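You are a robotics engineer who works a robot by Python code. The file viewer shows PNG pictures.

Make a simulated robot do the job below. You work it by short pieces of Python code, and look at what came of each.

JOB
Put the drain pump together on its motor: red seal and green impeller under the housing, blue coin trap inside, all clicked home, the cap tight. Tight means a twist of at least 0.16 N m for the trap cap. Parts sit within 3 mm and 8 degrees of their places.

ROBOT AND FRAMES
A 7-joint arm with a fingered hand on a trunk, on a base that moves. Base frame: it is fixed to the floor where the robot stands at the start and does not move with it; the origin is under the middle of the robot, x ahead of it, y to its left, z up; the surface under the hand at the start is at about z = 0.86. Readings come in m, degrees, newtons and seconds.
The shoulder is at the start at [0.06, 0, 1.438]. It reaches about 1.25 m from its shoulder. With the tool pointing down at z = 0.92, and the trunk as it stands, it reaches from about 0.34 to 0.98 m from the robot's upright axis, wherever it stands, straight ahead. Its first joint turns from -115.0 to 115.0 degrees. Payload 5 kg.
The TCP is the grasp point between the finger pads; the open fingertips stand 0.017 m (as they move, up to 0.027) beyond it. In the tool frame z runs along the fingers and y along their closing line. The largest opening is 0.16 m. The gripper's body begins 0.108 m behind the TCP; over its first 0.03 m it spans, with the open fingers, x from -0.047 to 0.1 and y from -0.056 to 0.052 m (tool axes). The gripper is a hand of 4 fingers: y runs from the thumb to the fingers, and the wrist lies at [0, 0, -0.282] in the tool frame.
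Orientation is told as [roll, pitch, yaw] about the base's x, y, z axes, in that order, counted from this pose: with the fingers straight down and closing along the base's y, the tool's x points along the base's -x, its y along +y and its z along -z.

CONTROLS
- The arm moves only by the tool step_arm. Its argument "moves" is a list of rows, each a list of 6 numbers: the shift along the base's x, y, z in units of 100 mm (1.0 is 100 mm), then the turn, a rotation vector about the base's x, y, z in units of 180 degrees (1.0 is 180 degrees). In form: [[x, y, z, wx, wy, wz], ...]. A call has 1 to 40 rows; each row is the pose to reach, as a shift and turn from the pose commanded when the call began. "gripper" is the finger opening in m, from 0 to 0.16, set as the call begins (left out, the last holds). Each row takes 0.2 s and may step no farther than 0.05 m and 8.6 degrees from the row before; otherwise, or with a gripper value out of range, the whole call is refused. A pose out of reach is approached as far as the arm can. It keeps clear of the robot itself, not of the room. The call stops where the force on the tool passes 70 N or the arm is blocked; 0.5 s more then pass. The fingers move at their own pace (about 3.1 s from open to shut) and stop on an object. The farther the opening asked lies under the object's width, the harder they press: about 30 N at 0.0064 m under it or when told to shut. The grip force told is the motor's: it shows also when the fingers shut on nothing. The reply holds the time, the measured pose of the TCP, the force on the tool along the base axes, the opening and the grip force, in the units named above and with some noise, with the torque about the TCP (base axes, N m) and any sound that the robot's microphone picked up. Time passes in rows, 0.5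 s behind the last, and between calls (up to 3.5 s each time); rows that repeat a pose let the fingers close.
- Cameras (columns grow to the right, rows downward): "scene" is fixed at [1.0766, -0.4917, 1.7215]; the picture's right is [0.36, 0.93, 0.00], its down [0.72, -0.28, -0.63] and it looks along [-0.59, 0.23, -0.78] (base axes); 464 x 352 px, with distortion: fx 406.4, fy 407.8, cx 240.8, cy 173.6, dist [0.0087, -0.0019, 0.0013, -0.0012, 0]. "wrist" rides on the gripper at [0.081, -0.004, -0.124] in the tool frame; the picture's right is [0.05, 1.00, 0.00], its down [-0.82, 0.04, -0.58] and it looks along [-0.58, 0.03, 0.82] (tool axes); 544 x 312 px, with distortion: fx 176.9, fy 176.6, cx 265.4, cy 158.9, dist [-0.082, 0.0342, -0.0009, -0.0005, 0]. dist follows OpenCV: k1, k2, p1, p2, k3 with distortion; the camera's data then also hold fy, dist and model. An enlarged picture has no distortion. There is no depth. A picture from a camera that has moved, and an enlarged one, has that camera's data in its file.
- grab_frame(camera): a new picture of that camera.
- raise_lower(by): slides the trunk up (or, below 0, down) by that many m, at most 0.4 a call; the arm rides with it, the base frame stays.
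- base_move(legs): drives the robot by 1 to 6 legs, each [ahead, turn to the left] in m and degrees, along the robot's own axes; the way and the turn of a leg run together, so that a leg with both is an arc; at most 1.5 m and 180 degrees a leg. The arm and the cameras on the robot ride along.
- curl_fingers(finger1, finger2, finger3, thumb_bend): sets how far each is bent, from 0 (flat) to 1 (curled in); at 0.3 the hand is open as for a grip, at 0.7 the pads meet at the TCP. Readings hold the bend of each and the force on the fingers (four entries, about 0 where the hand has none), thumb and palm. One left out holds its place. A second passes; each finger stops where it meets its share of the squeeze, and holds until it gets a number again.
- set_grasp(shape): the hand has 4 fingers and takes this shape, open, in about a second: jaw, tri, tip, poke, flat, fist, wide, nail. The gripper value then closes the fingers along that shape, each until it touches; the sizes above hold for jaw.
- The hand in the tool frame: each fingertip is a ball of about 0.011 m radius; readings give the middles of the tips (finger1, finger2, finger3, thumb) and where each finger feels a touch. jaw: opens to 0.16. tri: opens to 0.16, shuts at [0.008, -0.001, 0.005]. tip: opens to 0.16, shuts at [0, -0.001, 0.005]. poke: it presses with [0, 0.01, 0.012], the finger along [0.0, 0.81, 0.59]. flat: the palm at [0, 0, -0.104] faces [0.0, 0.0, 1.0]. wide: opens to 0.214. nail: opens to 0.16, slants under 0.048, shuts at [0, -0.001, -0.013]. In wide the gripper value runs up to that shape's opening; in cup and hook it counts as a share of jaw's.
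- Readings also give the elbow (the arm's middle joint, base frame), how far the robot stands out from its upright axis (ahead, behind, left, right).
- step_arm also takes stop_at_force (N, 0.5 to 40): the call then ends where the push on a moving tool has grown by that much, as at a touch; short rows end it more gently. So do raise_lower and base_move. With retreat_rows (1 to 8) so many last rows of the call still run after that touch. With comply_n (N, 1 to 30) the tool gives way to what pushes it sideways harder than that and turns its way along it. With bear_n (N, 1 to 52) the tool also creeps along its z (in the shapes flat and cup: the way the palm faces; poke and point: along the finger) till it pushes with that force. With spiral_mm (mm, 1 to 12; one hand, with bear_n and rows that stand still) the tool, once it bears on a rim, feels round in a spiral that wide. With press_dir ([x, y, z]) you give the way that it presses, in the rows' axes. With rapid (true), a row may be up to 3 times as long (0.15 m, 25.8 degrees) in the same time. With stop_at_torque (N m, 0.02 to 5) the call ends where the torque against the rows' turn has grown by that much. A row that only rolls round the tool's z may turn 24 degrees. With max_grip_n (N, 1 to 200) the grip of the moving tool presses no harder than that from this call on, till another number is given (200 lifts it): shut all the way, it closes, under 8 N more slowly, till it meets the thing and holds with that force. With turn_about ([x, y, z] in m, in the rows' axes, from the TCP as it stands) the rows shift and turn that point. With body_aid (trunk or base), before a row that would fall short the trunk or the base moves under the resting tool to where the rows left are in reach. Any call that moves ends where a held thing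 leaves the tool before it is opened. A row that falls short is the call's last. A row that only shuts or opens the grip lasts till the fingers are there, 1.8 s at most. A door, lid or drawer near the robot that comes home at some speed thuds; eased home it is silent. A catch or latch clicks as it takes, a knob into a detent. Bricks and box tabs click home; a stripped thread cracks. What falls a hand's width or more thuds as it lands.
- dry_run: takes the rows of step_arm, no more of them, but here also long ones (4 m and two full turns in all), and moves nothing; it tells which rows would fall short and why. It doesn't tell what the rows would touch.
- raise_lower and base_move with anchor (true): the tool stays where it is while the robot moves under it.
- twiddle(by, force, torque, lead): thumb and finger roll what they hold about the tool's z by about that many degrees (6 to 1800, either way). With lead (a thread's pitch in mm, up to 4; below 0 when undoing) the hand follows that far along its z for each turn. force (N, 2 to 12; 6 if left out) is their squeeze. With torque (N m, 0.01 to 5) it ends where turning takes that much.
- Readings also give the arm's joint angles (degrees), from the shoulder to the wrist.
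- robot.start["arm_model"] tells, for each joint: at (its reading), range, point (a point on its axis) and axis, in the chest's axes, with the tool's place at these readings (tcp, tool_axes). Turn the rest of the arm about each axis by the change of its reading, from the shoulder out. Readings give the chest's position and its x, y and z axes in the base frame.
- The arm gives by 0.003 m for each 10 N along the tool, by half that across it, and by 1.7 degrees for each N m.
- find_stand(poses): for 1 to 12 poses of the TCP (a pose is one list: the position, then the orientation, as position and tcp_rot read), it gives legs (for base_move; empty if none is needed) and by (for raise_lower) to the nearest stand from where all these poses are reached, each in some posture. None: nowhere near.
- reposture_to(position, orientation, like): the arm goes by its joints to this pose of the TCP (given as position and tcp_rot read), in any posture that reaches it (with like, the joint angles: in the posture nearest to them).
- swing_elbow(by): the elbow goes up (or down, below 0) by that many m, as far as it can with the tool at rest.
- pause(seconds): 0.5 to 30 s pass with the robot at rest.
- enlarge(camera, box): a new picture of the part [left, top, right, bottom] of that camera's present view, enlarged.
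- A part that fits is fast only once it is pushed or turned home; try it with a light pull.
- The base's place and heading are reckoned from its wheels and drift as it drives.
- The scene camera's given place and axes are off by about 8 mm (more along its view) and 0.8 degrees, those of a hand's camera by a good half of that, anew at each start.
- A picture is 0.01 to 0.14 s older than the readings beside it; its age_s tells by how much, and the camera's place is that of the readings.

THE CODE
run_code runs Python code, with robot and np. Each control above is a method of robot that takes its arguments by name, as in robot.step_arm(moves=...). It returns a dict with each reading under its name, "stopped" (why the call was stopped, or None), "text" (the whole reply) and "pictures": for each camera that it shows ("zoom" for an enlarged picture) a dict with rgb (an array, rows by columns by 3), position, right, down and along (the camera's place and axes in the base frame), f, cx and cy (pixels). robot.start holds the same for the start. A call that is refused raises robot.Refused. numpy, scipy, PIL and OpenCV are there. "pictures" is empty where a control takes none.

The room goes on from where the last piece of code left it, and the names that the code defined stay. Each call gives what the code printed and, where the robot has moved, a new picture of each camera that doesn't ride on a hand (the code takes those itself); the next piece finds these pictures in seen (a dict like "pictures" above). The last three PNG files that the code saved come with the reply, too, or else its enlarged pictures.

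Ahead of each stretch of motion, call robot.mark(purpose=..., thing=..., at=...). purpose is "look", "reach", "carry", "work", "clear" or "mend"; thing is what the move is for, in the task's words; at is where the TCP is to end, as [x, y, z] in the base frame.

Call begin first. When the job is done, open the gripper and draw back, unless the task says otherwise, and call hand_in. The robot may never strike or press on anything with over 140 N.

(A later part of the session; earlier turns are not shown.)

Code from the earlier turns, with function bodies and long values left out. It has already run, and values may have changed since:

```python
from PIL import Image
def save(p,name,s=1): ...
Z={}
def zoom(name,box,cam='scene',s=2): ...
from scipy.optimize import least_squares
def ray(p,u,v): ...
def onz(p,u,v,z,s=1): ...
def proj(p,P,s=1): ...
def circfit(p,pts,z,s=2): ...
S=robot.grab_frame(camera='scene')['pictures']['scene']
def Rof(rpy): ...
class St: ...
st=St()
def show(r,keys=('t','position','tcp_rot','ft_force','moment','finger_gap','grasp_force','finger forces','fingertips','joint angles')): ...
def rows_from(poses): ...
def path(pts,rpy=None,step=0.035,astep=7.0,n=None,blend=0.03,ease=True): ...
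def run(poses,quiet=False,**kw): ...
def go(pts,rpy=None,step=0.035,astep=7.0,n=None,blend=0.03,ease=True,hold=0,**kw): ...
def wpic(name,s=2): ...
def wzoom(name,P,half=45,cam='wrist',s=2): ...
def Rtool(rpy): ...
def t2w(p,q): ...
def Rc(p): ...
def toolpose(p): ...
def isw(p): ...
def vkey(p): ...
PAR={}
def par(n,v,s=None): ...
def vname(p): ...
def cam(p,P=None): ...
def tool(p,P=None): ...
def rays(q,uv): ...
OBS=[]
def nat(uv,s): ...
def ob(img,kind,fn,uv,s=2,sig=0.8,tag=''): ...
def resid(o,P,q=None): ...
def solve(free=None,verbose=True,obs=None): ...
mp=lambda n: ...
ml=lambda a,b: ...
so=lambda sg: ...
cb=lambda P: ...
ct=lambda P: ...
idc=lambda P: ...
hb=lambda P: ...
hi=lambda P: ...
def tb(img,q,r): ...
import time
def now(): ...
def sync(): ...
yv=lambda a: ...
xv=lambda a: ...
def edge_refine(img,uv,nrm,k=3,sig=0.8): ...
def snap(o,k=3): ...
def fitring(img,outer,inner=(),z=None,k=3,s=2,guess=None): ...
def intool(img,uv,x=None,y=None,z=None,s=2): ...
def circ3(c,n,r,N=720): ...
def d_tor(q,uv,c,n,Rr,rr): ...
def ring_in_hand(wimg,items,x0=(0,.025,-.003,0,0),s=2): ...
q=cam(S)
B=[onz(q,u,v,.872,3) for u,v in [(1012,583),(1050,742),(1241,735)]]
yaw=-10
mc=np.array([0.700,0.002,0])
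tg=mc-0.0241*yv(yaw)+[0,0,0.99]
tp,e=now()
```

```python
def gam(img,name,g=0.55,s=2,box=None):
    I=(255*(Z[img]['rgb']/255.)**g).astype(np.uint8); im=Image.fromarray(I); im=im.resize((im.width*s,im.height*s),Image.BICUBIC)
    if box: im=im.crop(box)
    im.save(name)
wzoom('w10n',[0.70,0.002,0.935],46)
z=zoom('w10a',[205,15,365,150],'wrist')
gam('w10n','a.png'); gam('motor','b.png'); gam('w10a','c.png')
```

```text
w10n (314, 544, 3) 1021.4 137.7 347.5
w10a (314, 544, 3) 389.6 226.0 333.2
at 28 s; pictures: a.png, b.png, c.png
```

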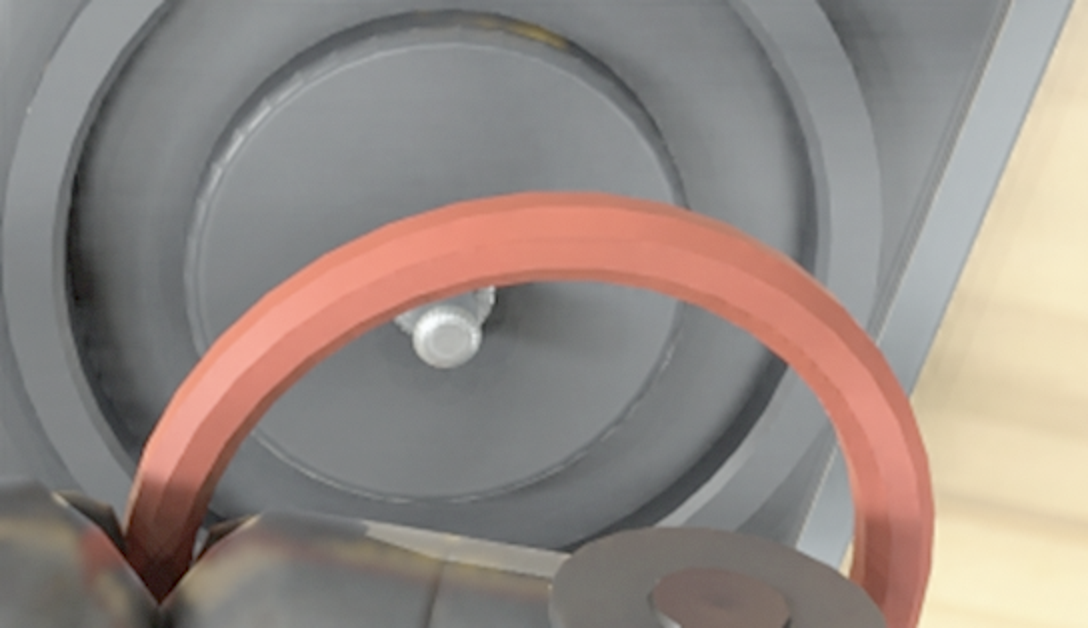

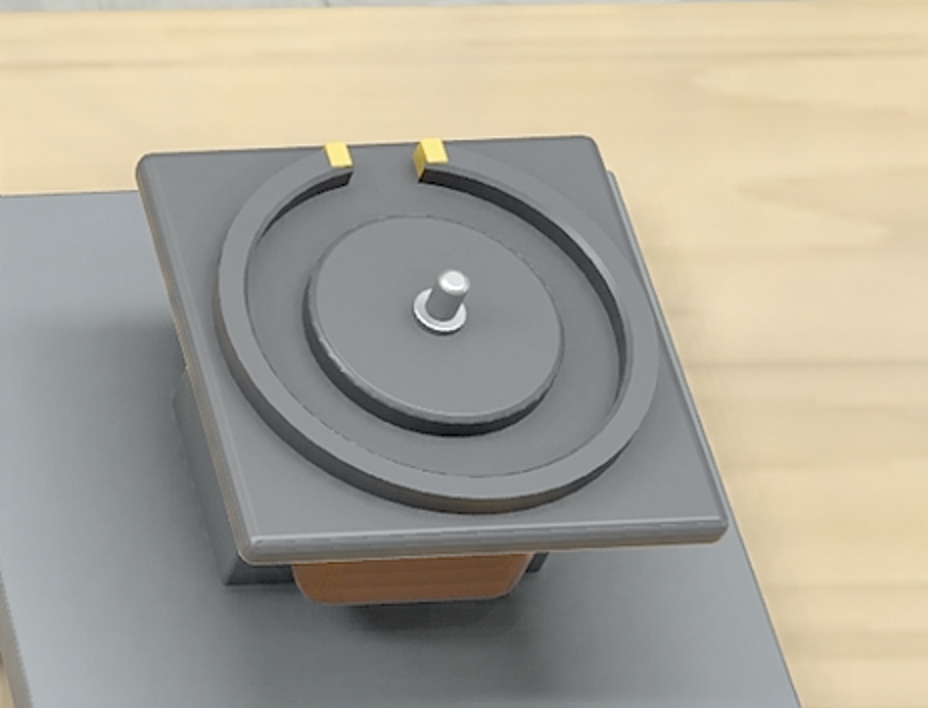

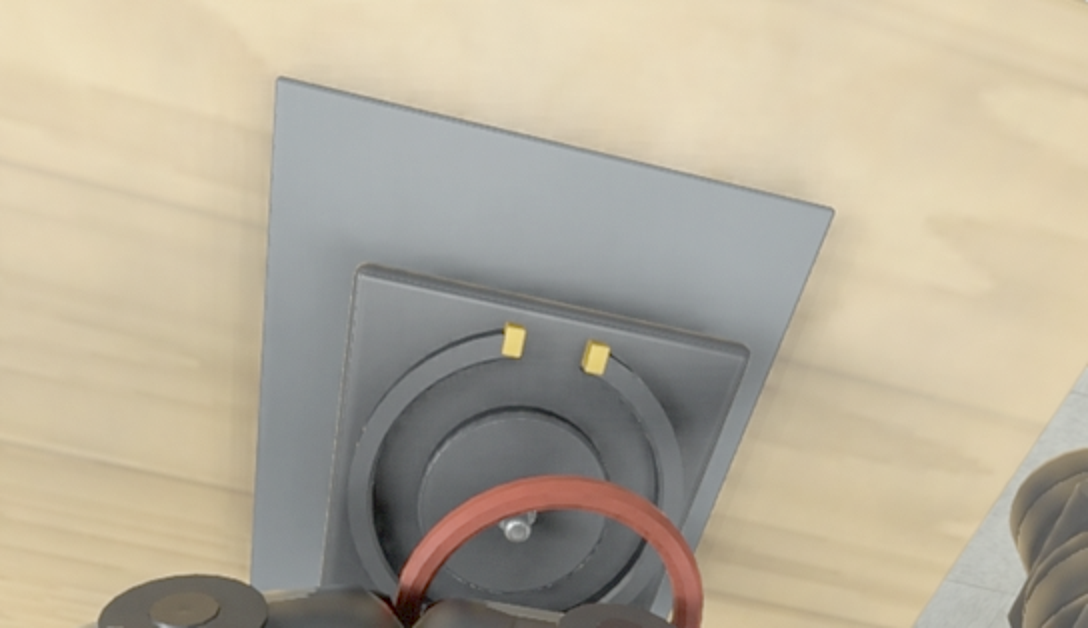

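```python
par('mo',[.70,.002,.93],.1)           # centre, floor z
par('mw',[.036,.040,.005],.01)        # wall ri, ro, h
par('mb',[.024,.0227,.005,.016],.01)  # boss r, top r, h, shaft top h
mcirc=lambda r,h:(lambda P:(P['mo'][0],P['mo'][1],P['mo'][2]+h(P),r(P)))
wi=mcirc(lambda P:P['mw'][0],lambda P:P['mw'][2]); wo=mcirc(lambda P:P['mw'][1],lambda P:P['mw'][2]); wob=mcirc(lambda P:P['mw'][1],lambda P:0); wib=mcirc(lambda P:P['mw'][0],lambda P:0)
bt=mcirc(lambda P:P['mb'][1],lambda P:P['mb'][2]); bb=mcirc(lambda P:P['mb'][0],lambda P:0)
sh=lambda P:np.r_[P['mo'][:2],P['mo'][2]+P['mb'][3]]
n0=len(OBS)
ob('motor','circ',wi,[(245,290),(470,474),(330,428),(575,445),(630,355),(590,243),(510,195),(290,197)],tag='wi')
ob('motor','circ',wo,[(219,290),(470,497),(300,435),(570,477),(660,355)],tag='wo')
ob('motor','circ',wob,[(470,513),(330,470),(250,390),(560,495)],tag='wob')
ob('motor','circ',wib,[(500,208),(570,255),(290,213)],tag='wib')
ob('motor','circ',bb,[(450,435),(350,395),(310,335),(520,412)],tag='bb')
ob('w10n','circ',wi,[(54,250),(85,110),(140,15),(90,420),(815,230),(790,90),(745,20),(720,470)],tag='wi',sig=1.2)
ob('w10n','circ',wo,[(4,250),(30,110),(50,440),(882,220),(855,70)],tag='wo',sig=1.2)
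ob('w10n','circ',bb,[(450,9),(340,30),(560,33),(640,100)],tag='bb',sig=1.2)
ob('w10m','circ',wob,[(420,16),(330,56)],tag='wob',sig=1.2)
for o in OBS[n0:]: snap(o,1.5)
ob('w10n','circ',bt,[(200,270),(450,41),(300,90),(600,82),(440,497),(300,462),(590,445),(672,330)],tag='bt',sig=1.5)
ob('motor','circ',bt,[(316,305),(450,413),(360,385),(420,217)],tag='bt',sig=1.2)
ob('motor','pt',sh,(453,280),tag='sh'); ob('w10n','pt',sh,(447,341),tag='sh',sig=1.2); ob('s10','pt',sh,(491,382),tag='sh')
par('Y1',[.665,.005,.936],.1); par('Y2',[.67,.02,.936],.1)
ob('motor','pt',lambda P:P['Y1'],(338,155),tag='Y1'); ob('w10m','pt',lambda P:P['Y1'],(475,35),tag='Y1')
ob('motor','pt',lambda P:P['Y2'],(433,151),tag='Y2'); ob('w10m','pt',lambda P:P['Y2'],(608,62),tag='Y2')
par('E',[.605,-.046,.872],.1); ob('s10','pt',lambda P:P['E'],(26,316),tag='E'); ob('w10a','pt',lambda P:P['E'],(279,80),tag='E')
# held ring seen by both cameras
par('rh',[-.0007,.0241,.0026,-.05,-.1],[.01,.01,.01,.3,.3])
_res=resid
def resid(o,P,q=None):
    if o['kind']=='tor3':
        q=q or cam(Z[o['img']],P); c,n=o['fn'](P); return d_tor(q,o['uv'],c,n,.027,.0026)
    return _res(o,P,q)
def rhf(img,n):
    def f(P):
        tp,R=tool(Z[img],P); x=P[n]; return tp+R@x[:3],R@np.array([x[3],x[4],1])
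    return f
n0=len(OBS)
ob('w10n','tor3',rhf('w10n','rh'),[(570,191),(350,243),(200,375),(780,255),(900,380),(934,520),(570,282),(370,333),(250,432),(750,335),(840,440),(856,530)],sig=1.2,tag='rh')
ob('s10','tor3',rhf('w10n','rh'),[(520,160),(460,178),(600,386),(500,355),(680,355),(703,305),(600,359),(520,337),(673,305),(520,184)],tag='rh')
for o in OBS[n0:]: snap(o,2)
t=time.time(); solve(); print(time.time()-t)
```

```text
sc [ 0.0017  0.0038  0.0121 -0.0138 -0.0033 -0.0048] +- [2.4 2.7 1.1 3.  2.6 1.3]
wc [ 0.0052  0.0037  0.0014  0.0022  0.0047 -0.0045] +- [0.3 0.4 0.4 2.4 1.8 1.9]
zm [0.8702] +- [0.5]
A [ 0.4641 -0.5075] +- [0.7 0.6]
B [ 0.5351 -0.22  ] +- [1.  0.9]
C [ 0.7863 -0.282 ] +- [0.5 0.5]
D [ 0.7126 -0.5677] +- [1.1 0.9]
L1 [ 0.5384 -0.2284] +- [0.7 0.5]
L2 [ 0.5536 -0.2323] +- [0.6 0.5]
v0 [ 0.0001  0.0004 -0.0002  0.0001 -0.0001  0.0003] +- [0.3 0.3 0.4 0.9 1.  0.9]
v1 [ 0.0003  0.0001  0.0002  0.0003 -0.0006 -0.0002] +- [0.4 0.4 0.4 1.  1.  1. ]
v2 [-0.0007 -0.0001  0.0003 -0.0004  0.0005  0.0001] +- [0.3 0.3 0.3 1.  1.  0.9]
seal [ 0.7047 -0.4     0.0269  0.0026] +- [0.3 0.3 0.1 0. ]
cap [ 0.6057 -0.4816  0.0299  0.0308] +- [0.4 0.4 0.1 0.5]
imp [ 0.6908 -0.4889  0.0211] +- [0.4 0.4 0.1]
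hou [ 0.586  -0.346   0.0347  0.0831  0.0209] +- [0.4 0.3 0.2 0.5 0.1]
v3 [ 0.0001 -0.0008 -0.0005  0.      0.      0.0001] +- [0.3 0.3 0.3 1.  1.  1. ]
v4 [0. 0. 0. 0. 0. 0.] +- [0.4 0.4 0.4 1.  1.  1. ]
v5 [0. 0. 0. 0. 0. 0.] +- [0.4 0.4 0.4 1.  1.  1. ]
v6 [0. 0. 0. 0. 0. 0.] +- [0.4 0.4 0.4 1.  1.  1. ]
mo [ 0.6997 -0.0013  0.93  ] +- [0.5 0.4 0.7]
mw [0.0356 0.0407 0.0052] +- [0.1 0.1 0.3]
mb [0.0236 0.0227 0.0059 0.0176] +- [0.2 0.1 0.4 0.4]
v7 [ 0.0002  0.0003  0.0002 -0.      0.0003  0.0001] +- [0.4 0.4 0.4 1.  1.  1. ]
Y1 [0.6609 0.0015 0.9359] +- [0.5 0.5 0.8]
Y2 [0.6666 0.0193 0.9358] +- [0.5 0.5 0.9]
E [ 0.6071 -0.049   0.8739] +- [0.6 0.6 1.2]
rh [-0.0004  0.0239  0.     -0.0311 -0.0977] +- [ 0.3  0.2  0.6  9.3 10.7]
  big f3 pt A [0.4 4.9]
  big s2hand pt C [ 0.1 -2. ]
  big motor circ wi [ 1.2 -0.3  0.8 -0.6  1.   2.3 -1.3 -0.1]
  big motor circ wob [ 1.1 -1.1 -3.4 -0.6]
  big motor circ wib [-0.8 -0.8 -2.1]
  big motor circ bb [ 1.1 -0.9 -1.7 -3.2]
  big w10n circ wi [ 0.9  1.4  4.6  3.2 -3.  -0.9 -2.2 -1.8]
  big s10 pt E [1.6 0.8]
  big w10n tor3 rh [ 2.1  3.3 -2.9  0.8 -0.6  1.3  0.9  1.1 -0.6  0.8  1.   1.3]
25.597963571548462
at 28 s; pictures: none, as the robot has not moved
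```

```python
mo=PAR['mo'].copy(); rh=PAR['rh'].copy()
tg=np.r_[mo[:2],0]+rh[0]*xv(yaw)-(rh[1]-0.0007)*yv(yaw); tg[2]=0.948
tp,e=now(); st.p=tp.copy()
r=go([tg+[0,0,0.015],tg],step=0.012,hold=1); print(now(),tg)
wzoom('w11',[0.70,-0.001,0.938],60)
wzoom('s11',[0.684,0.008,0.94],38,'scene')
gam('w11','w11.png',.7); gam('s11','s11.png',.7)
```

```text
stopped: None | t 29.0 | position [0.6968, -0.0227, 0.949] | tcp_rot [-0.1, 0.0, -9.6] | ft_force [-0.3, 1.4, 0.1] | moment [-0.03, 0.0, -0.01] | finger_gap 0.0 | grasp_force 2.8 | finger forces [0.0, 2.8, 0.1, 0.0, 2.7, 0.0] | fingertips [[0.0302, 0.1105, -0.0034], [0.0, 0.0079, -0.0125], [-0.0292, 0.1109, -0.0029], [-0.0003, -0.013, -0.0134]] | joint angles [12.5, 60.3, 13.3, 102.6, -33.9, 21.2, -54.1]
    touch [None, [-0.0017, 0.0007, -0.0044], None, [-0.0032, -0.004, -0.0046]]
    joints allow a turn about the tool's z of [310.0, -140.0]
(array([ 0.6943, -0.0238,  0.9491]), array([-0.0075, -0.0526, -9.6132])) [ 0.6952 -0.0241  0.948 ]
w11 (314, 544, 3) 784.4 154.6 204.1
s11 (354, 464, 3) 2479.0 -611.2 5.0
at 29 s; pictures: scene, w11.png, s11.png
```

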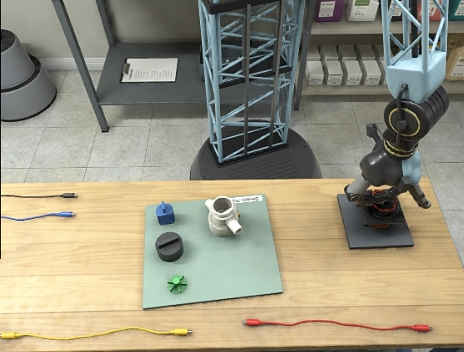

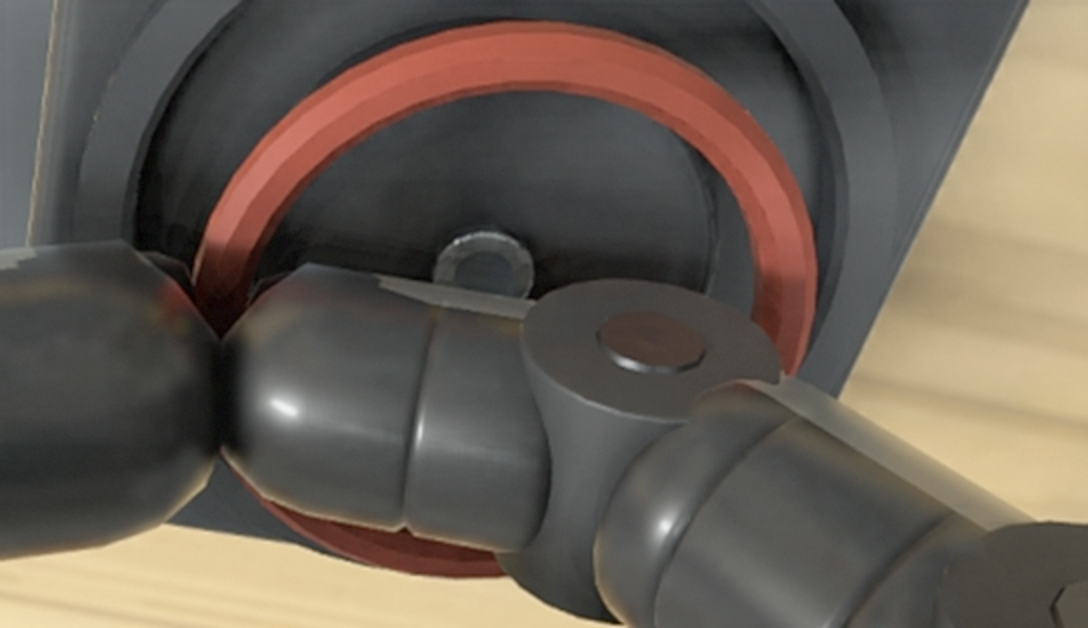

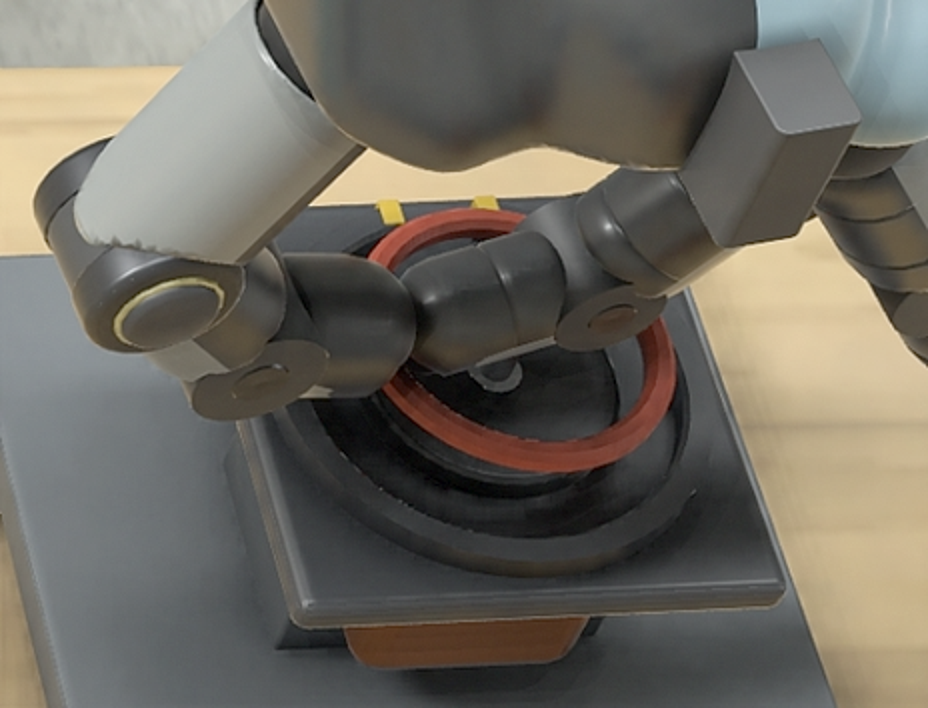

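```python
n0=len(OBS)
par('rh2',PAR['rh'],[.01,.01,.01,.3,.3])
ob('w11','tor3',rhf('w11','rh2'),[(540,20),(340,76),(215,210),(700,70),(790,175),(818,285),(540,91),(370,138),(270,235),(670,132),(755,265),(460,577),(330,552)],sig=1.2,tag='rh2')
ob('s11','tor3',rhf('w11','rh2'),[(470,208),(400,228),(555,472),(440,437),(640,445),(677,370),(555,442),(460,415),(644,370),(470,239)],tag='rh2')
ob('w11','circ',wi,[(124,210),(150,115),(215,25),(846,200),(825,85),(775,15)],sig=1.5,tag='wi')
for o in OBS[n0:]: snap(o,2)
par('wash',[.005,.0065],.003); wa=mcirc(lambda P:P['wash'][0],lambda P:P['wash'][1])
ob('w11','circ',wa,[(434,268),(485,230),(535,272),(450,242),(520,242)],sig=1.5,tag='wa'); ob('motor','circ',wa,[(414,308),(467,314),(444,331)],tag='wa'); ob('s11','circ',wa,[(500,391),(522,372),(480,385)],tag='wa')
solve(free=['wc','sc','mo','mw','mb','wash','rh','rh2','v7',vname(Z['w11'])])
c,n=rhf('w11','rh2')(PAR); print('ring',c,n,'motor',PAR['mo'],'d along x,y',(c-PAR['mo'])@xv(yaw),(c-PAR['mo'])@yv(yaw))
```

```text
wc [ 0.0052  0.0038  0.0016  0.0026  0.0049 -0.0043] +- [0.2 0.2 0.2 1.1 0.7 0.7]
sc [ 0.0013  0.0035  0.0121 -0.0141 -0.0029 -0.0052] +- [1.3 1.7 0.4 1.8 1.3 0.5]
mo [ 0.6996 -0.0012  0.9301] +- [0.1 0.1 0.4]
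mw [0.0358 0.0406 0.0053] +- [0.1 0.1 0.3]
mb [0.0236 0.0227 0.0059 0.0177] +- [0.2 0.1 0.4 0.4]
wash [0.0051 0.0078] +- [0.1 0.4]
rh [-0.0005  0.0239  0.     -0.0311 -0.0983] +- [0.2 0.1 0.4 8.8 9.7]
rh2 [-0.0006  0.0239  0.0005 -0.0261 -0.0752] +- [ 0.2  0.1  0.3  7.2 10.7]
v7 [0.     0.0003 0.0004 0.     0.0003 0.0002] +- [0.2 0.1 0.3 1.  1.  1. ]
v8 [ 0.001  -0.0003 -0.0005 -0.0002 -0.     -0.0001] +- [0.2 0.2 0.3 1.  1.  1. ]
  big f3 pt A [0.4 4.9]
  big s2hand pt C [ 0.1 -2. ]
  big motor circ wi [ 0.8 -0.7  0.4 -1.   0.6  1.9 -1.6 -0.4]
  big motor circ wo [ 0.2 -0.1  1.  -1.6  1.4]
  big motor circ wob [ 1.  -1.2 -3.5 -0.7]
  big motor circ wib [-1.  -1.  -2.5]
  big motor circ bb [ 1.  -1.  -1.7 -3.1]
  big w10n circ wi [ 0.1  0.6  3.7  2.4 -4.  -2.  -3.3 -2.7]
  big s10 pt E [1.6 1. ]
  big w10n tor3 rh [ 2.1  3.3 -3.   0.8 -0.6  1.2  0.9  1.1 -0.6  0.8  1.   1.3]
ring [ 0.6999 -0.0006  0.9481] [ 0.0141 -0.0789 -1.    ] motor [ 0.6996 -0.0012  0.9301] d along x,y 0.00020699765834413216 0.000677067969959694
at 29 s; pictures: none, as the robot has not moved
```

```python
tp,e=now(); st.p=tp.copy()
r=run([(st.p+[0,0,-z],st.rpy) for z in (.003,.0055,.007)],stop_at_force=2.5); print(now())
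wzoom('w12a',[0.70,-0.001,0.938],60)
r=run([(st.p.copy(),st.rpy)],gripper=0.005); print(now())
wzoom('w12',[0.70,-0.001,0.938],60)
wzoom('s12',[0.684,0.008,0.94],38,'scene')
gam('w12a','w12a.png',.7); gam('w12','w12.png',.7); gam('s12','s12.png',.7)
```

```text
stopped: stopped in row 3: the force on the tool changed by as much as was asked; the commanded pose now lies on the row's line, as far along as the tool got | t 30.5 | position [0.6957, -0.0222, 0.9434] | tcp_rot [0.0, 0.0, -9.6] | ft_force [0.7, -1.2, 1.6] | moment [0.07, -0.01, 0.0] | finger_gap 0.0 | grasp_force 3.1 | finger forces [0.1, 4.4, 0.0, 0.0, 3.1, 0.0] | fingertips [[0.0302, 0.1105, -0.0034], [0.0, 0.0079, -0.0125], [-0.0292, 0.1109, -0.0029], [-0.0003, -0.013, -0.0134]] | joint angles [12.3, 60.8, 13.1, 102.4, -34.0, 20.7, -54.0]
    touch [None, [-0.0022, 0.0051, -0.0049], None, [-0.003, -0.0038, -0.0043]]
    joints allow a turn about the tool's z of [310.0, -140.0]
    stopped in row 3 the force on the tool changed by as much as was asked; the commanded pose now lies on the row's line, as far along as the tool got
(array([ 0.6948, -0.0228,  0.9424]), array([ 0.1112, -0.1002, -9.521 ]))
w12a (314, 544, 3) 784.4 154.3 185.7
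stopped: None | t 31.8 | position [0.6957, -0.0224, 0.9436] | tcp_rot [0.0, 0.0, -9.6] | ft_force [-0.2, -0.7, 0.6] | moment [0.01, -0.03, 0.0] | finger_gap 0.0036 | grasp_force 0.0 | finger forces [0.1, 1.4, 0.0, 0.1, 0.0, 0.1] | fingertips [[0.0302, 0.1105, -0.0034], [0.001, 0.0111, -0.0123], [-0.0294, 0.1103, -0.0026], [0.0001, -0.0148, -0.0148]] | joint angles [12.4, 60.8, 13.1, 102.4, -34.0, 20.8, -54.0]
    mean force [-0.23, -0.52, 0.68]
    touch [None, [-0.0003, 0.0208, -0.0039], None, None]
    joints allow a turn about the tool's z of [310.0, -140.0]
(array([ 0.6948, -0.023 ,  0.9427]), array([ 0.1182, -0.1075, -9.5286]))
w12 (314, 544, 3) 784.4 154.3 185.7
s12 (354, 464, 3) 2479.0 -611.2 5.0
at 32 s; pictures: scene, w12a.png, w12.png, s12.png
```

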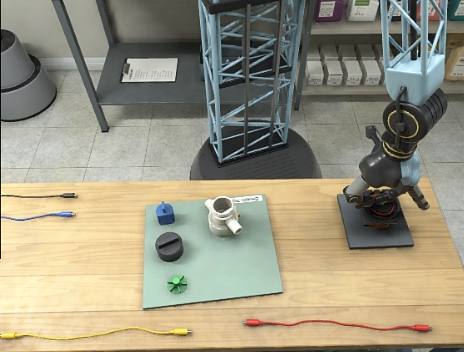

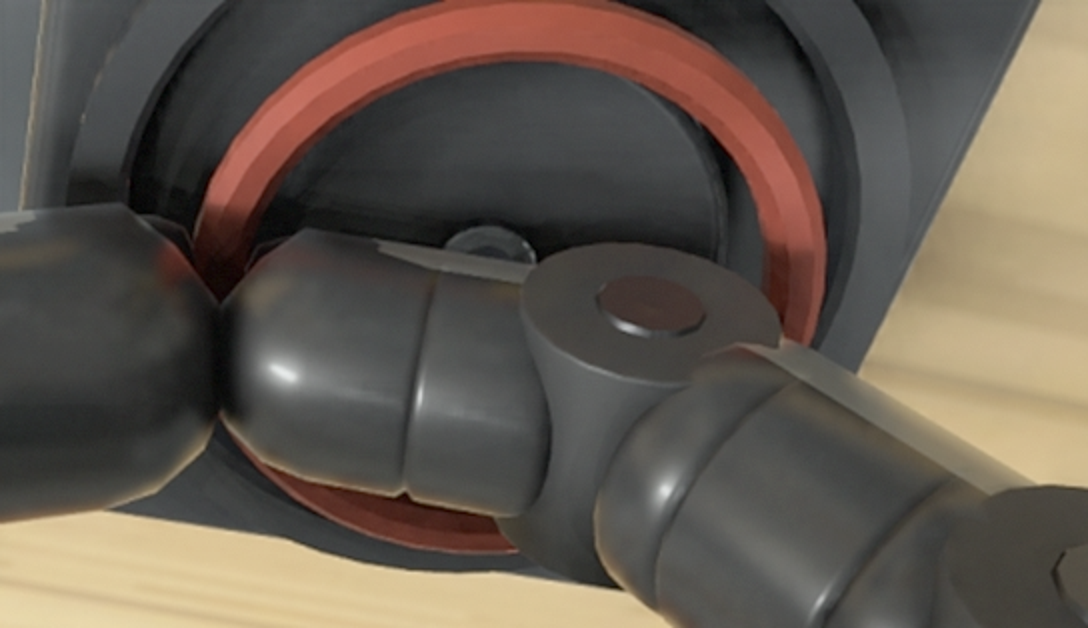

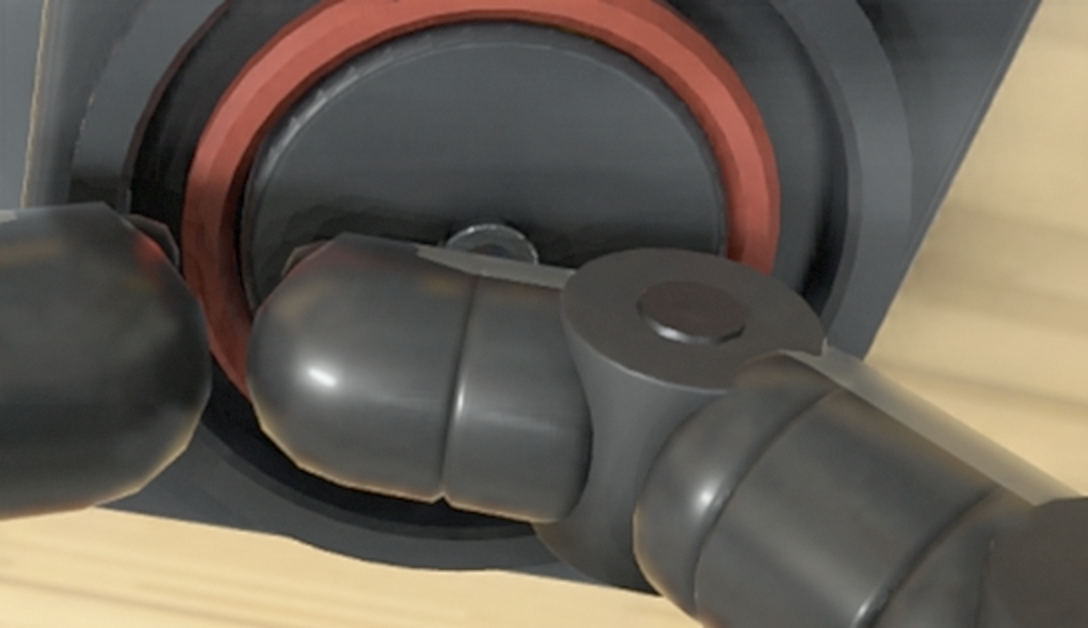

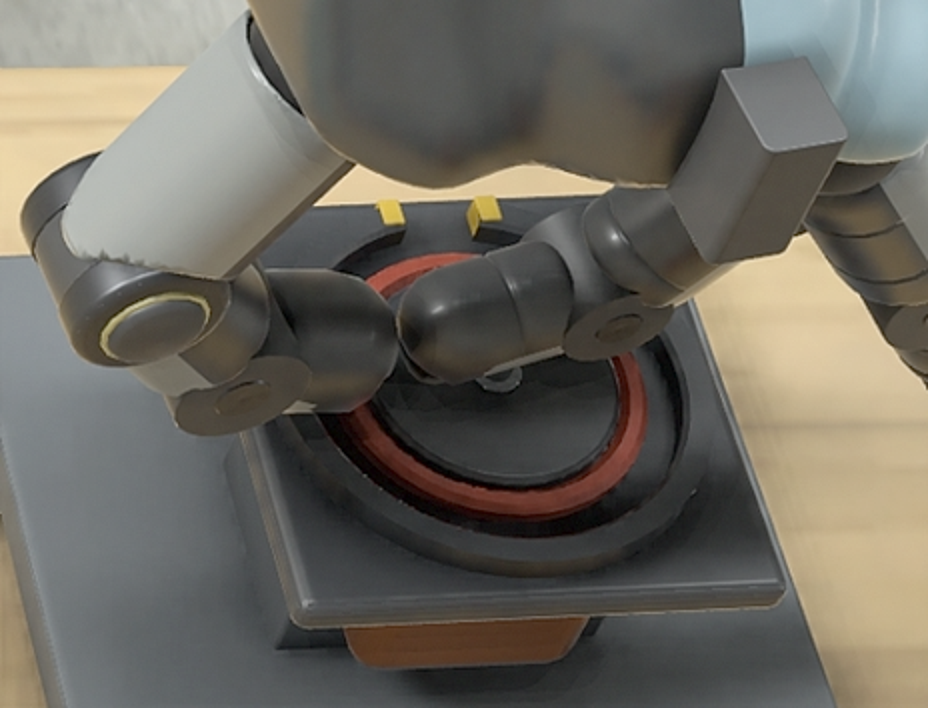

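```python
print(st.last['text'])
wzoom('w12b',[0.685,0.0,0.933],62); gam('w12b','w12b.png',.7)
def ring_world(items,x0,s=2,k=2):
    os_=[dict(img=i,kind='tor3',uv=nat(v,s)) for i,v in items.items()]
    Q=[cam(Z[o['img']]) for o in os_]
    def f(x): return np.concatenate([d_tor(q,o['uv'],x[:3],[x[3],x[4],1],.027,.0026) for o,q in zip(os_,Q)])
    x=np.array(x0,float)
    for it in range(2):
        so_=least_squares(f,x,x_scale=[1e-3]*3+[.03]*2,loss='soft_l1'); x=so_.x
        if it==0:
            for o in os_: o['fn']=lambda P:(x[:3],[x[3],x[4],1]); snap(o,k)
    print(x,np.round(so_.fun,1)); return x
x=ring_world({'w12':[(183,220),(215,115),(310,30),(780,200),(750,90),(680,15),(495,19),(370,45),(280,115),(620,45),(700,125),(205,335)],
 's12':[(450,253),(390,264),(520,520),(420,490),(360,440),(600,497),(647,410),(520,489)]},[.70,0,.933,0,0])
print(PAR['mo'],PAR['mb'],PAR['mw'])
```

```text
t: 31.8
position: [0.6957, -0.0224, 0.9436]
tcp_rot: [0.0, 0.0, -9.6]
ft_force: [-0.2, -0.7, 0.6]
mean force: [-0.23, -0.52, 0.68]
moment: [0.01, -0.03, 0.0]
finger_gap: 0.0036
grasp_force: 0.0
shape: nail
bend: [0.15, 0.74, 0.13, 0.86]
finger forces: [0.1, 1.4, 0.0, 0.1, 0.0, 0.1]
fingertips: [[0.0302, 0.1105, -0.0034], [0.001, 0.0111, -0.0123], [-0.0294, 0.1103, -0.0026], [0.0001, -0.0148, -0.0148]]
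touch: [-, [-0.0003, 0.0208, -0.0039], -, -]
joint angles: [12.4, 60.8, 13.1, 102.4, -34.0, 20.8, -54.0]
elbow: [0.5096, -0.0878, 1.6447]
joints allow a turn about the tool's z of: [310.0, -140.0]
trunk travel left (down, up): [-0.792, 0.198]
robot x, y, heading: [-0.0004, 0.001, 0.3]
stands out: [0.761, 0.31, 0.35, 0.35]
chest position: [-0.0001, -0.0001, 1.4364]
chest axes: [[1.0, 0.0, 0.0], [0.0, 1.0, 0.0], [0.0, 0.0, 1.0]]
w12b (314, 544, 3) 750.6 159.0 265.5
[ 0.6998 -0.0007  0.9327  0.0172  0.0201] [-0.7 -0.3 -5.6 -0.3 -0.1 -2.3 -0.4 -1.  -1.   0.7  0.  -2.5 -0.2  0.3  0.1 -1.6 -0.6 -2.5 -1.4 -0.5]
[ 0.6996 -0.0012  0.9301] [0.0236 0.0227 0.0059 0.0177] [0.0358 0.0406 0.0053]
at 32 s; pictures: w12b.png
```

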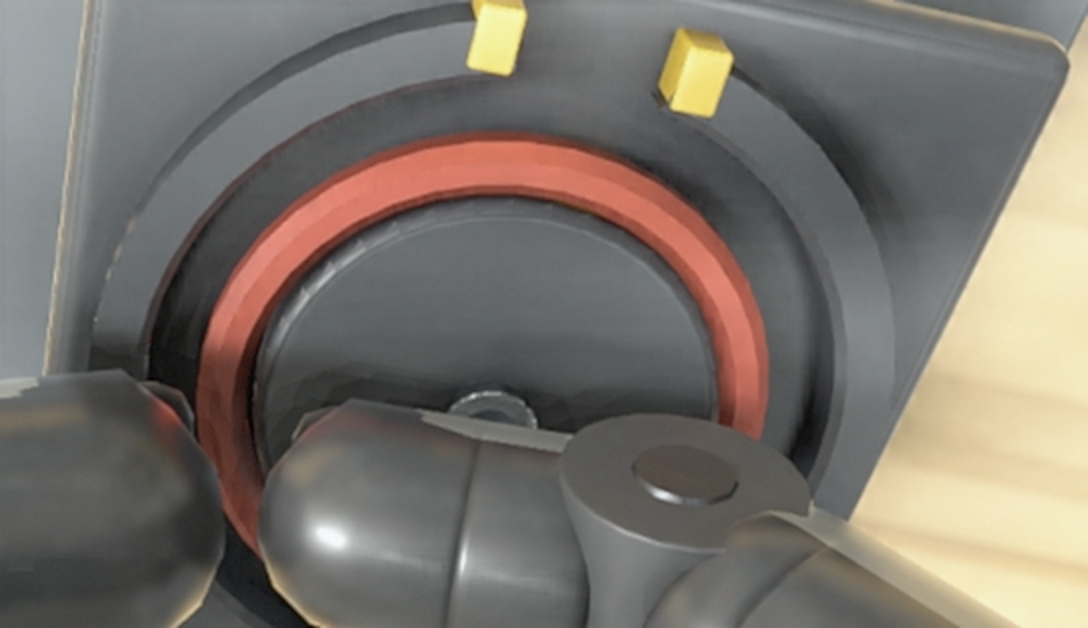

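```python
mo=PAR['mo'].copy()
robot.mark(purpose='work',thing='red seal',at=[float(mo[0]),float(mo[1]),0.953])
tp,e=now(); st.p=tp.copy()
tg=np.r_[mo[:2],0.972]+0.001*yv(yaw)
r=go([st.p+[0,0,0.022],tg],step=0.02,blend=0.015)
r=robot.set_grasp(shape='tip'); show(r)
r=run([(st.p.copy(),st.rpy)],gripper=0.034); print(now())
wzoom('w13',[0.70,-0.001,0.945],70)
wzoom('s13',[0.684,0.008,0.945],38,'scene')
gam('w13','w13.png',.7); gam('s13','s13.png',.7)
```

```text
stopped: None | t 32.9 | position [0.7012, 0.0001, 0.9729] | tcp_rot [-0.1, -0.1, -9.6] | ft_force [0.5, 0.1, 0.0] | moment [0.03, -0.01, -0.01] | finger_gap 0.005 | grasp_force 0.1 | finger forces [0.1, 0.1, 0.0, 0.0, 0.1, 0.0] | fingertips [[0.0296, 0.1233, -0.013], [0.0005, 0.013, -0.0121], [-0.0301, 0.1212, -0.0117], [0.0001, -0.0148, -0.0148]] | joint angles [11.1, 58.1, 14.3, 103.1, -32.9, 22.9, -53.1]
    joints allow a turn about the tool's z of [310.0, -140.0]
stopped: None | t 33.8 | position [0.7009, -0.0, 0.9727] | tcp_rot [-0.1, 0.0, -9.6] | ft_force [-0.1, -0.2, 1.0] | moment [-0.02, -0.01, -0.02] | finger_gap 0.1501 | grasp_force 0.0 | finger forces [0.1, 0.1, 0.1, 0.0, 0.0, 0.1] | fingertips [[0.03, 0.1214, -0.0106], [-0.0002, 0.0884, 0.0067], [-0.0297, 0.125, -0.0148], [0.0004, -0.086, 0.0061]] | joint angles [11.2, 58.1, 14.3, 103.1, -32.9, 22.9, -53.1]
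stopped: None | t 37.4 | position [0.701, -0.0, 0.9727] | tcp_rot [-0.1, 0.0, -9.6] | ft_force [0.4, 0.1, -0.6] | moment [0.0, -0.03, -0.01] | finger_gap 0.034 | grasp_force 0.1 | finger forces [0.0, 0.1, 0.1, 0.1, 0.0, 0.0] | fingertips [[0.03, 0.1214, -0.0106], [0.0002, 0.0241, 0.0052], [-0.0299, 0.1219, -0.0119], [-0.0002, -0.0286, 0.0043]] | joint angles [11.2, 58.1, 14.3, 103.1, -32.9, 22.9, -53.1]
    mean force [-0.01, 0.1, 0.06]
    joints allow a turn about the tool's z of [310.0, -140.0]
(array([ 0.6993, -0.0009,  0.9715]), array([-0.0368, -0.0384, -9.6254]))
w13 (314, 544, 3) 673.5 273.4 238.3
s13 (354, 464, 3) 2479.0 -617.2 11.0
at 37 s; pictures: scene, w13.png, s13.png
```

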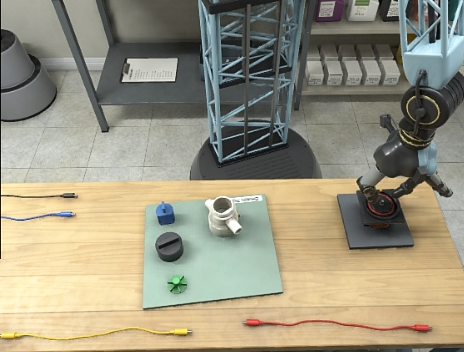

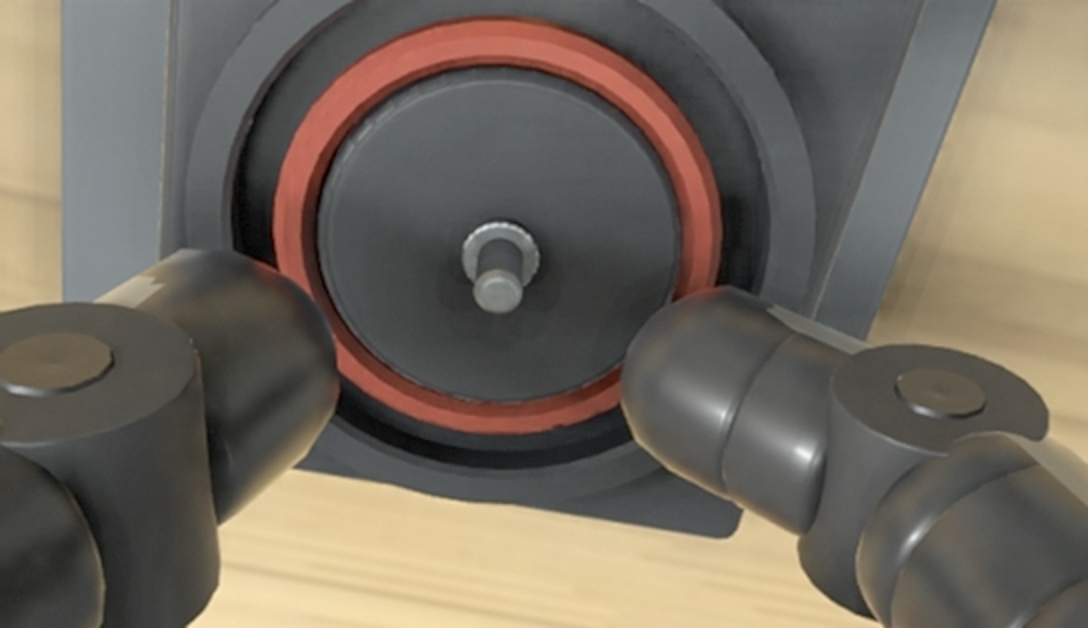

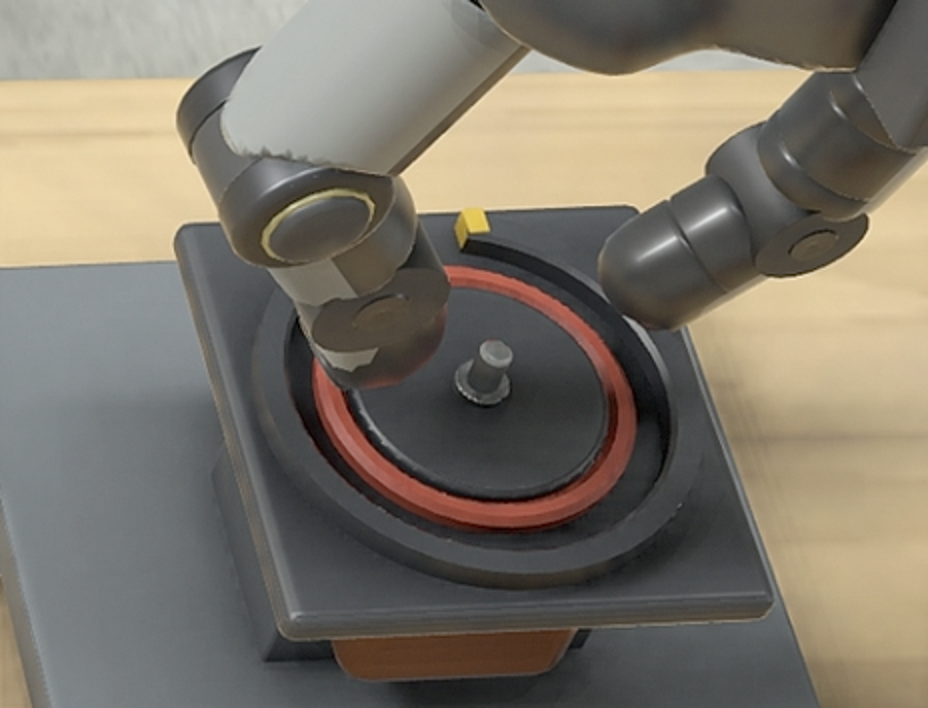

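```python
def ballfit(img,uv,r,x0,s=2,fixx=True):
    q=cam(Z[img]); tp,R=tool(Z[img]); o=dict(img=img,kind='ball',uv=nat(uv,s))
    def f(x): o['fn']=lambda P:np.r_[tp+R@np.array([0,x[0],x[1]]),r]; return resid(o,PAR,q)
    x=least_squares(f,x0,x_scale=1e-3).x; f(x); snap(o,2); s_=least_squares(f,x,x_scale=1e-3); return s_.x,np.round(s_.fun,1)
print(ballfit('w13',[(621,385),(632,345),(660,313),(634,435),(660,462)],.011,[.027,.005]))
print(ballfit('w13',[(338,365),(325,315),(285,275),(328,410),(305,440)],.013,[-.028,.004]))
n0=len(OBS)
ob('w13','circ',wi,[(222,215),(240,115),(290,40),(770,220),(750,120),(700,45),(500,470),(400,446),(600,455)],sig=1.5,tag='wi')
ob('w13','circ',wo,[(185,210),(205,100),(815,220),(795,115),(740,30)],sig=1.5,tag='wo')
for o in OBS[n0:]: snap(o,2)
ob('w13','pt',sh,(498,293),sig=1.2,tag='sh'); ob('w13','circ',wa,[(462,256),(540,258),(501,221)],sig=1.5,tag='wa')
solve(free=['wc','sc','mo','mw','mb','wash','rh','rh2','v7','v8',vname(Z['w13'])])
tp,R=tool(Z['w13']); print(R.T@(PAR['mo']-tp))
```

```text
(array([0.0252, 0.0045]), array([ 0.7,  0.8, -1.6,  0.6, -1.3]))
(array([-0.0306,  0.0034]), array([ 0.6,  1.4, -1.8, -0. , -1. ]))
wc [ 0.0052  0.0038  0.0016  0.0026  0.005  -0.0044] +- [0.2 0.2 0.2 1.1 0.7 0.7]
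sc [ 0.0013  0.0036  0.0121 -0.014  -0.003  -0.0052] +- [1.3 1.7 0.4 1.8 1.3 0.5]
mo [ 0.6995 -0.0012  0.9299] +- [0.1 0.1 0.4]
mw [0.0357 0.0406 0.0051] +- [0.1 0.1 0.3]
mb [0.0235 0.0227 0.006  0.0178] +- [0.2 0.1 0.4 0.4]
wash [0.005  0.0079] +- [0.1 0.4]
rh [-0.0005  0.0239  0.     -0.031  -0.0987] +- [0.2 0.1 0.4 8.8 9.7]
rh2 [-0.0006  0.0239  0.0005 -0.0261 -0.075 ] +- [ 0.2  0.1  0.3  7.2 10.7]
v7 [-0.      0.0004  0.0003  0.      0.0003  0.0002] +- [0.1 0.1 0.3 1.  1.  1. ]
v8 [ 0.0009 -0.0003 -0.0005 -0.0002 -0.     -0.0001] +- [0.2 0.2 0.3 1.  1.  1. ]
v10 [ 0.0006 -0.      0.0003  0.     -0.0003  0.    ] +- [0.2 0.2 0.3 1.  1.  1. ]
  big f3 pt A [0.4 4.9]
  big s2hand pt C [ 0.1 -1.9]
  big motor circ wi [ 0.8 -0.8  0.3 -1.   0.7  2.1 -1.4 -0.3]
  big motor circ wo [ 0.1 -0.2  0.8 -1.6  1.5]
  big motor circ wob [ 1.  -1.2 -3.5 -0.6]
  big motor circ wib [-1.  -1.  -2.4]
  big motor circ bb [ 1.1 -0.9 -1.6 -3. ]
  big w10n circ wi [ 0.2  0.5  3.5  2.8 -3.8 -2.  -3.4 -2.3]
  big s10 pt E [1.6 1. ]
  big w10n tor3 rh [ 2.1  3.3 -3.   0.7 -0.6  1.2  0.9  1.1 -0.5  0.8  1.   1.3]
  big w11 circ wi [2.8 1.4 1.1 2.9 1.5 1.3]
[ 0.0004 -0.0004  0.0418]
at 37 s; pictures: none, as the robot has not moved
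```

```python
tp,e=now(); st.p=tp.copy()
tg=np.r_[PAR['mo'][:2],0.956]+0.0017*yv(yaw)
r=go([tg],[2,0,yaw],step=0.01)
r=run([(st.p+[0,0,-0.001],st.rpy)]*8,bear_n=16); print(now())
wzoom('w14',[0.70,-0.001,0.938],62)
wzoom('s14',[0.684,0.008,0.945],38,'scene')
gam('w14','w14.png',.7); gam('s14','s14.png',.7)
```

```text
stopped: None | t 38.5 | position [0.7006, -0.0007, 0.9576] | tcp_rot [2.0, 0.0, -9.6] | ft_force [0.6, 0.3, 0.7] | moment [0.01, 0.04, -0.01] | finger_gap 0.0335 | grasp_force 0.1 | finger forces [0.0, 0.1, 0.0, 0.1, 0.0, 0.0] | fingertips [[0.0297, 0.125, -0.0156], [-0.0005, 0.0274, 0.0057], [-0.0299, 0.1231, -0.0124], [-0.0005, -0.0298, 0.0032]] | joint angles [12.9, 59.9, 15.5, 102.5, -32.8, 21.4, -54.5]
    joints allow a turn about the tool's z of [310.0, -140.0]
stopped: None | t 40.2 | position [0.7019, 0.0017, 0.9516] | tcp_rot [1.9, -0.1, -9.6] | ft_force [-2.4, 0.0, 15.8] | moment [-0.04, 0.05, 0.05] | finger_gap 0.036 | grasp_force 5.0 | finger forces [0.0, 7.4, 0.1, 0.0, 7.9, 0.1] | fingertips [[0.0303, 0.1087, -0.002], [0.0003, 0.0268, 0.0052], [-0.0304, 0.109, -0.0033], [0.0004, -0.0293, 0.0042]] | joint angles [12.6, 60.5, 15.2, 102.1, -32.9, 21.1, -54.3]
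    mean force [-1.91, -0.26, 15.08]
    touch [None, [0.0008, 0.0253, 0.0168], None, [-0.0003, -0.0287, 0.0165]]
    joints allow a turn about the tool's z of [310.0, -140.0]
(array([0.7008, 0.0009, 0.9521]), array([ 1.9071, -0.1503, -9.5082]))
w14 (314, 544, 3) 763.8 282.5 224.5
s14 (354, 464, 3) 2479.0 -617.2 11.0
at 40 s; pictures: scene, w14.png, s14.png
```

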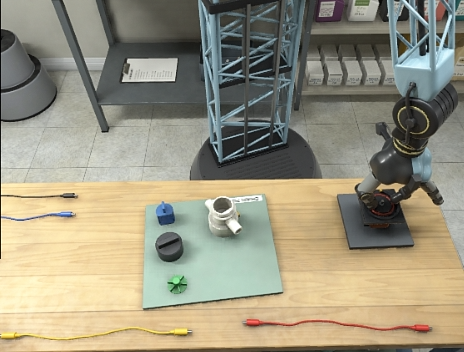

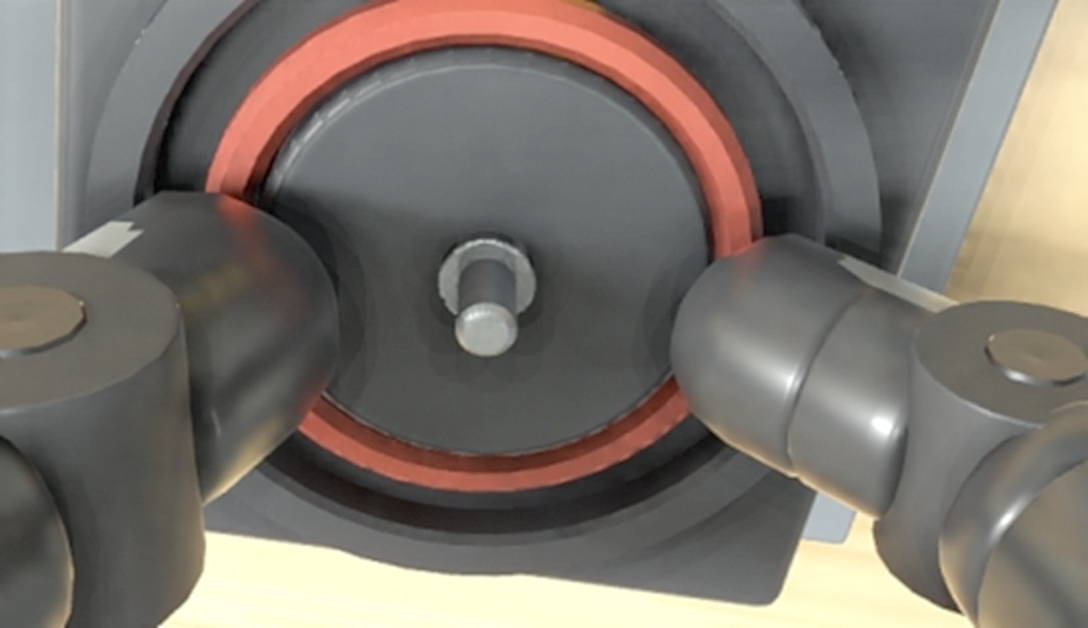

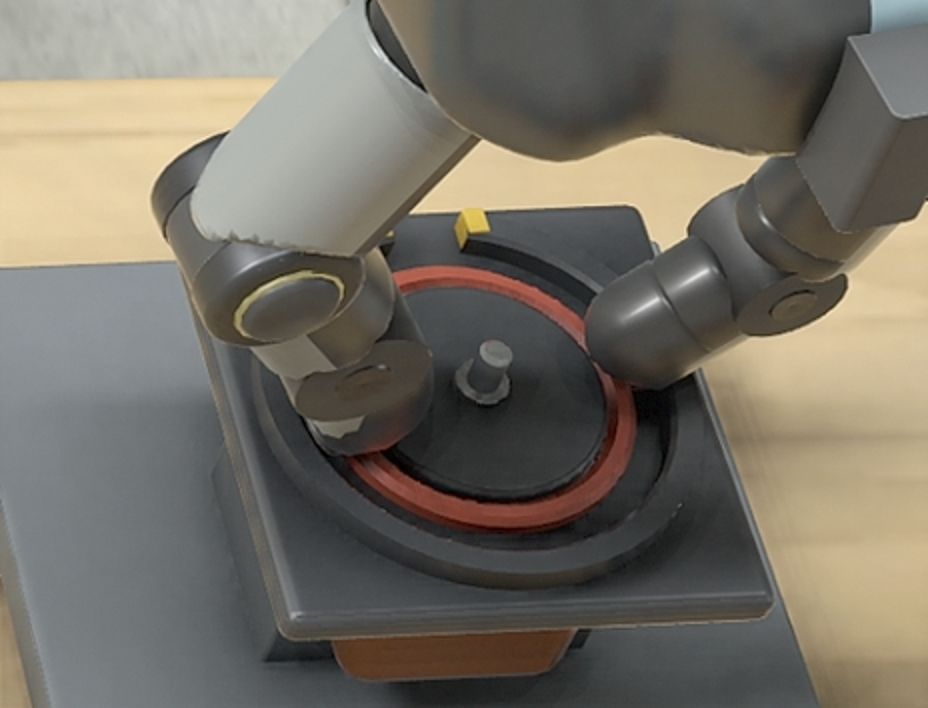

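```python
r=run([(st.p.copy(),st.rpy)]*6,bear_n=30,max_grip_n=30); print(now())
wzoom('w15',[0.70,-0.001,0.938],62)
zoom('s15',[344,176,420,234])
gam('w15','w15.png',.7); gam('s15','s15.png',.7)
for k in('s13','s14','s15'): print(k,Z[k]['cx'],Z[k]['cy'],Z[k]['f'])
```

```text
stopped: None | t 42.0 | position [0.7018, 0.0016, 0.9515] | tcp_rot [1.6, -0.3, -9.6] | ft_force [-3.1, -1.4, 30.8] | moment [-0.22, 0.09, -0.01] | finger_gap 0.0358 | grasp_force 4.8 | finger forces [0.0, 13.6, 0.0, 0.1, 19.6, 0.0] | fingertips [[0.0299, 0.1058, -0.0016], [0.0004, 0.025, 0.0038], [-0.0305, 0.1057, -0.0022], [-0.0008, -0.0268, 0.0024]] | joint angles [12.1, 60.6, 14.7, 102.0, -33.0, 21.1, -53.9]
    mean force [-2.97, -1.44, 27.31]
    touch [None, [0.0004, 0.0228, 0.0162], None, [0.0014, -0.0275, 0.0147]]
    joints allow a turn about the tool's z of [310.0, -140.0]
(array([0.7004, 0.0009, 0.9514]), array([ 1.6364, -0.321 , -9.6311]))
w15 (314, 544, 3) 763.8 282.5 220.3
s15 (354, 464, 3) 2479.0 -629.4 -13.3
s13 -617.2 11.0 2479.0
s14 -617.2 11.0 2479.0
s15 -629.4 -13.3 2479.0
at 42 s; pictures: scene, w15.png, s15.png
```

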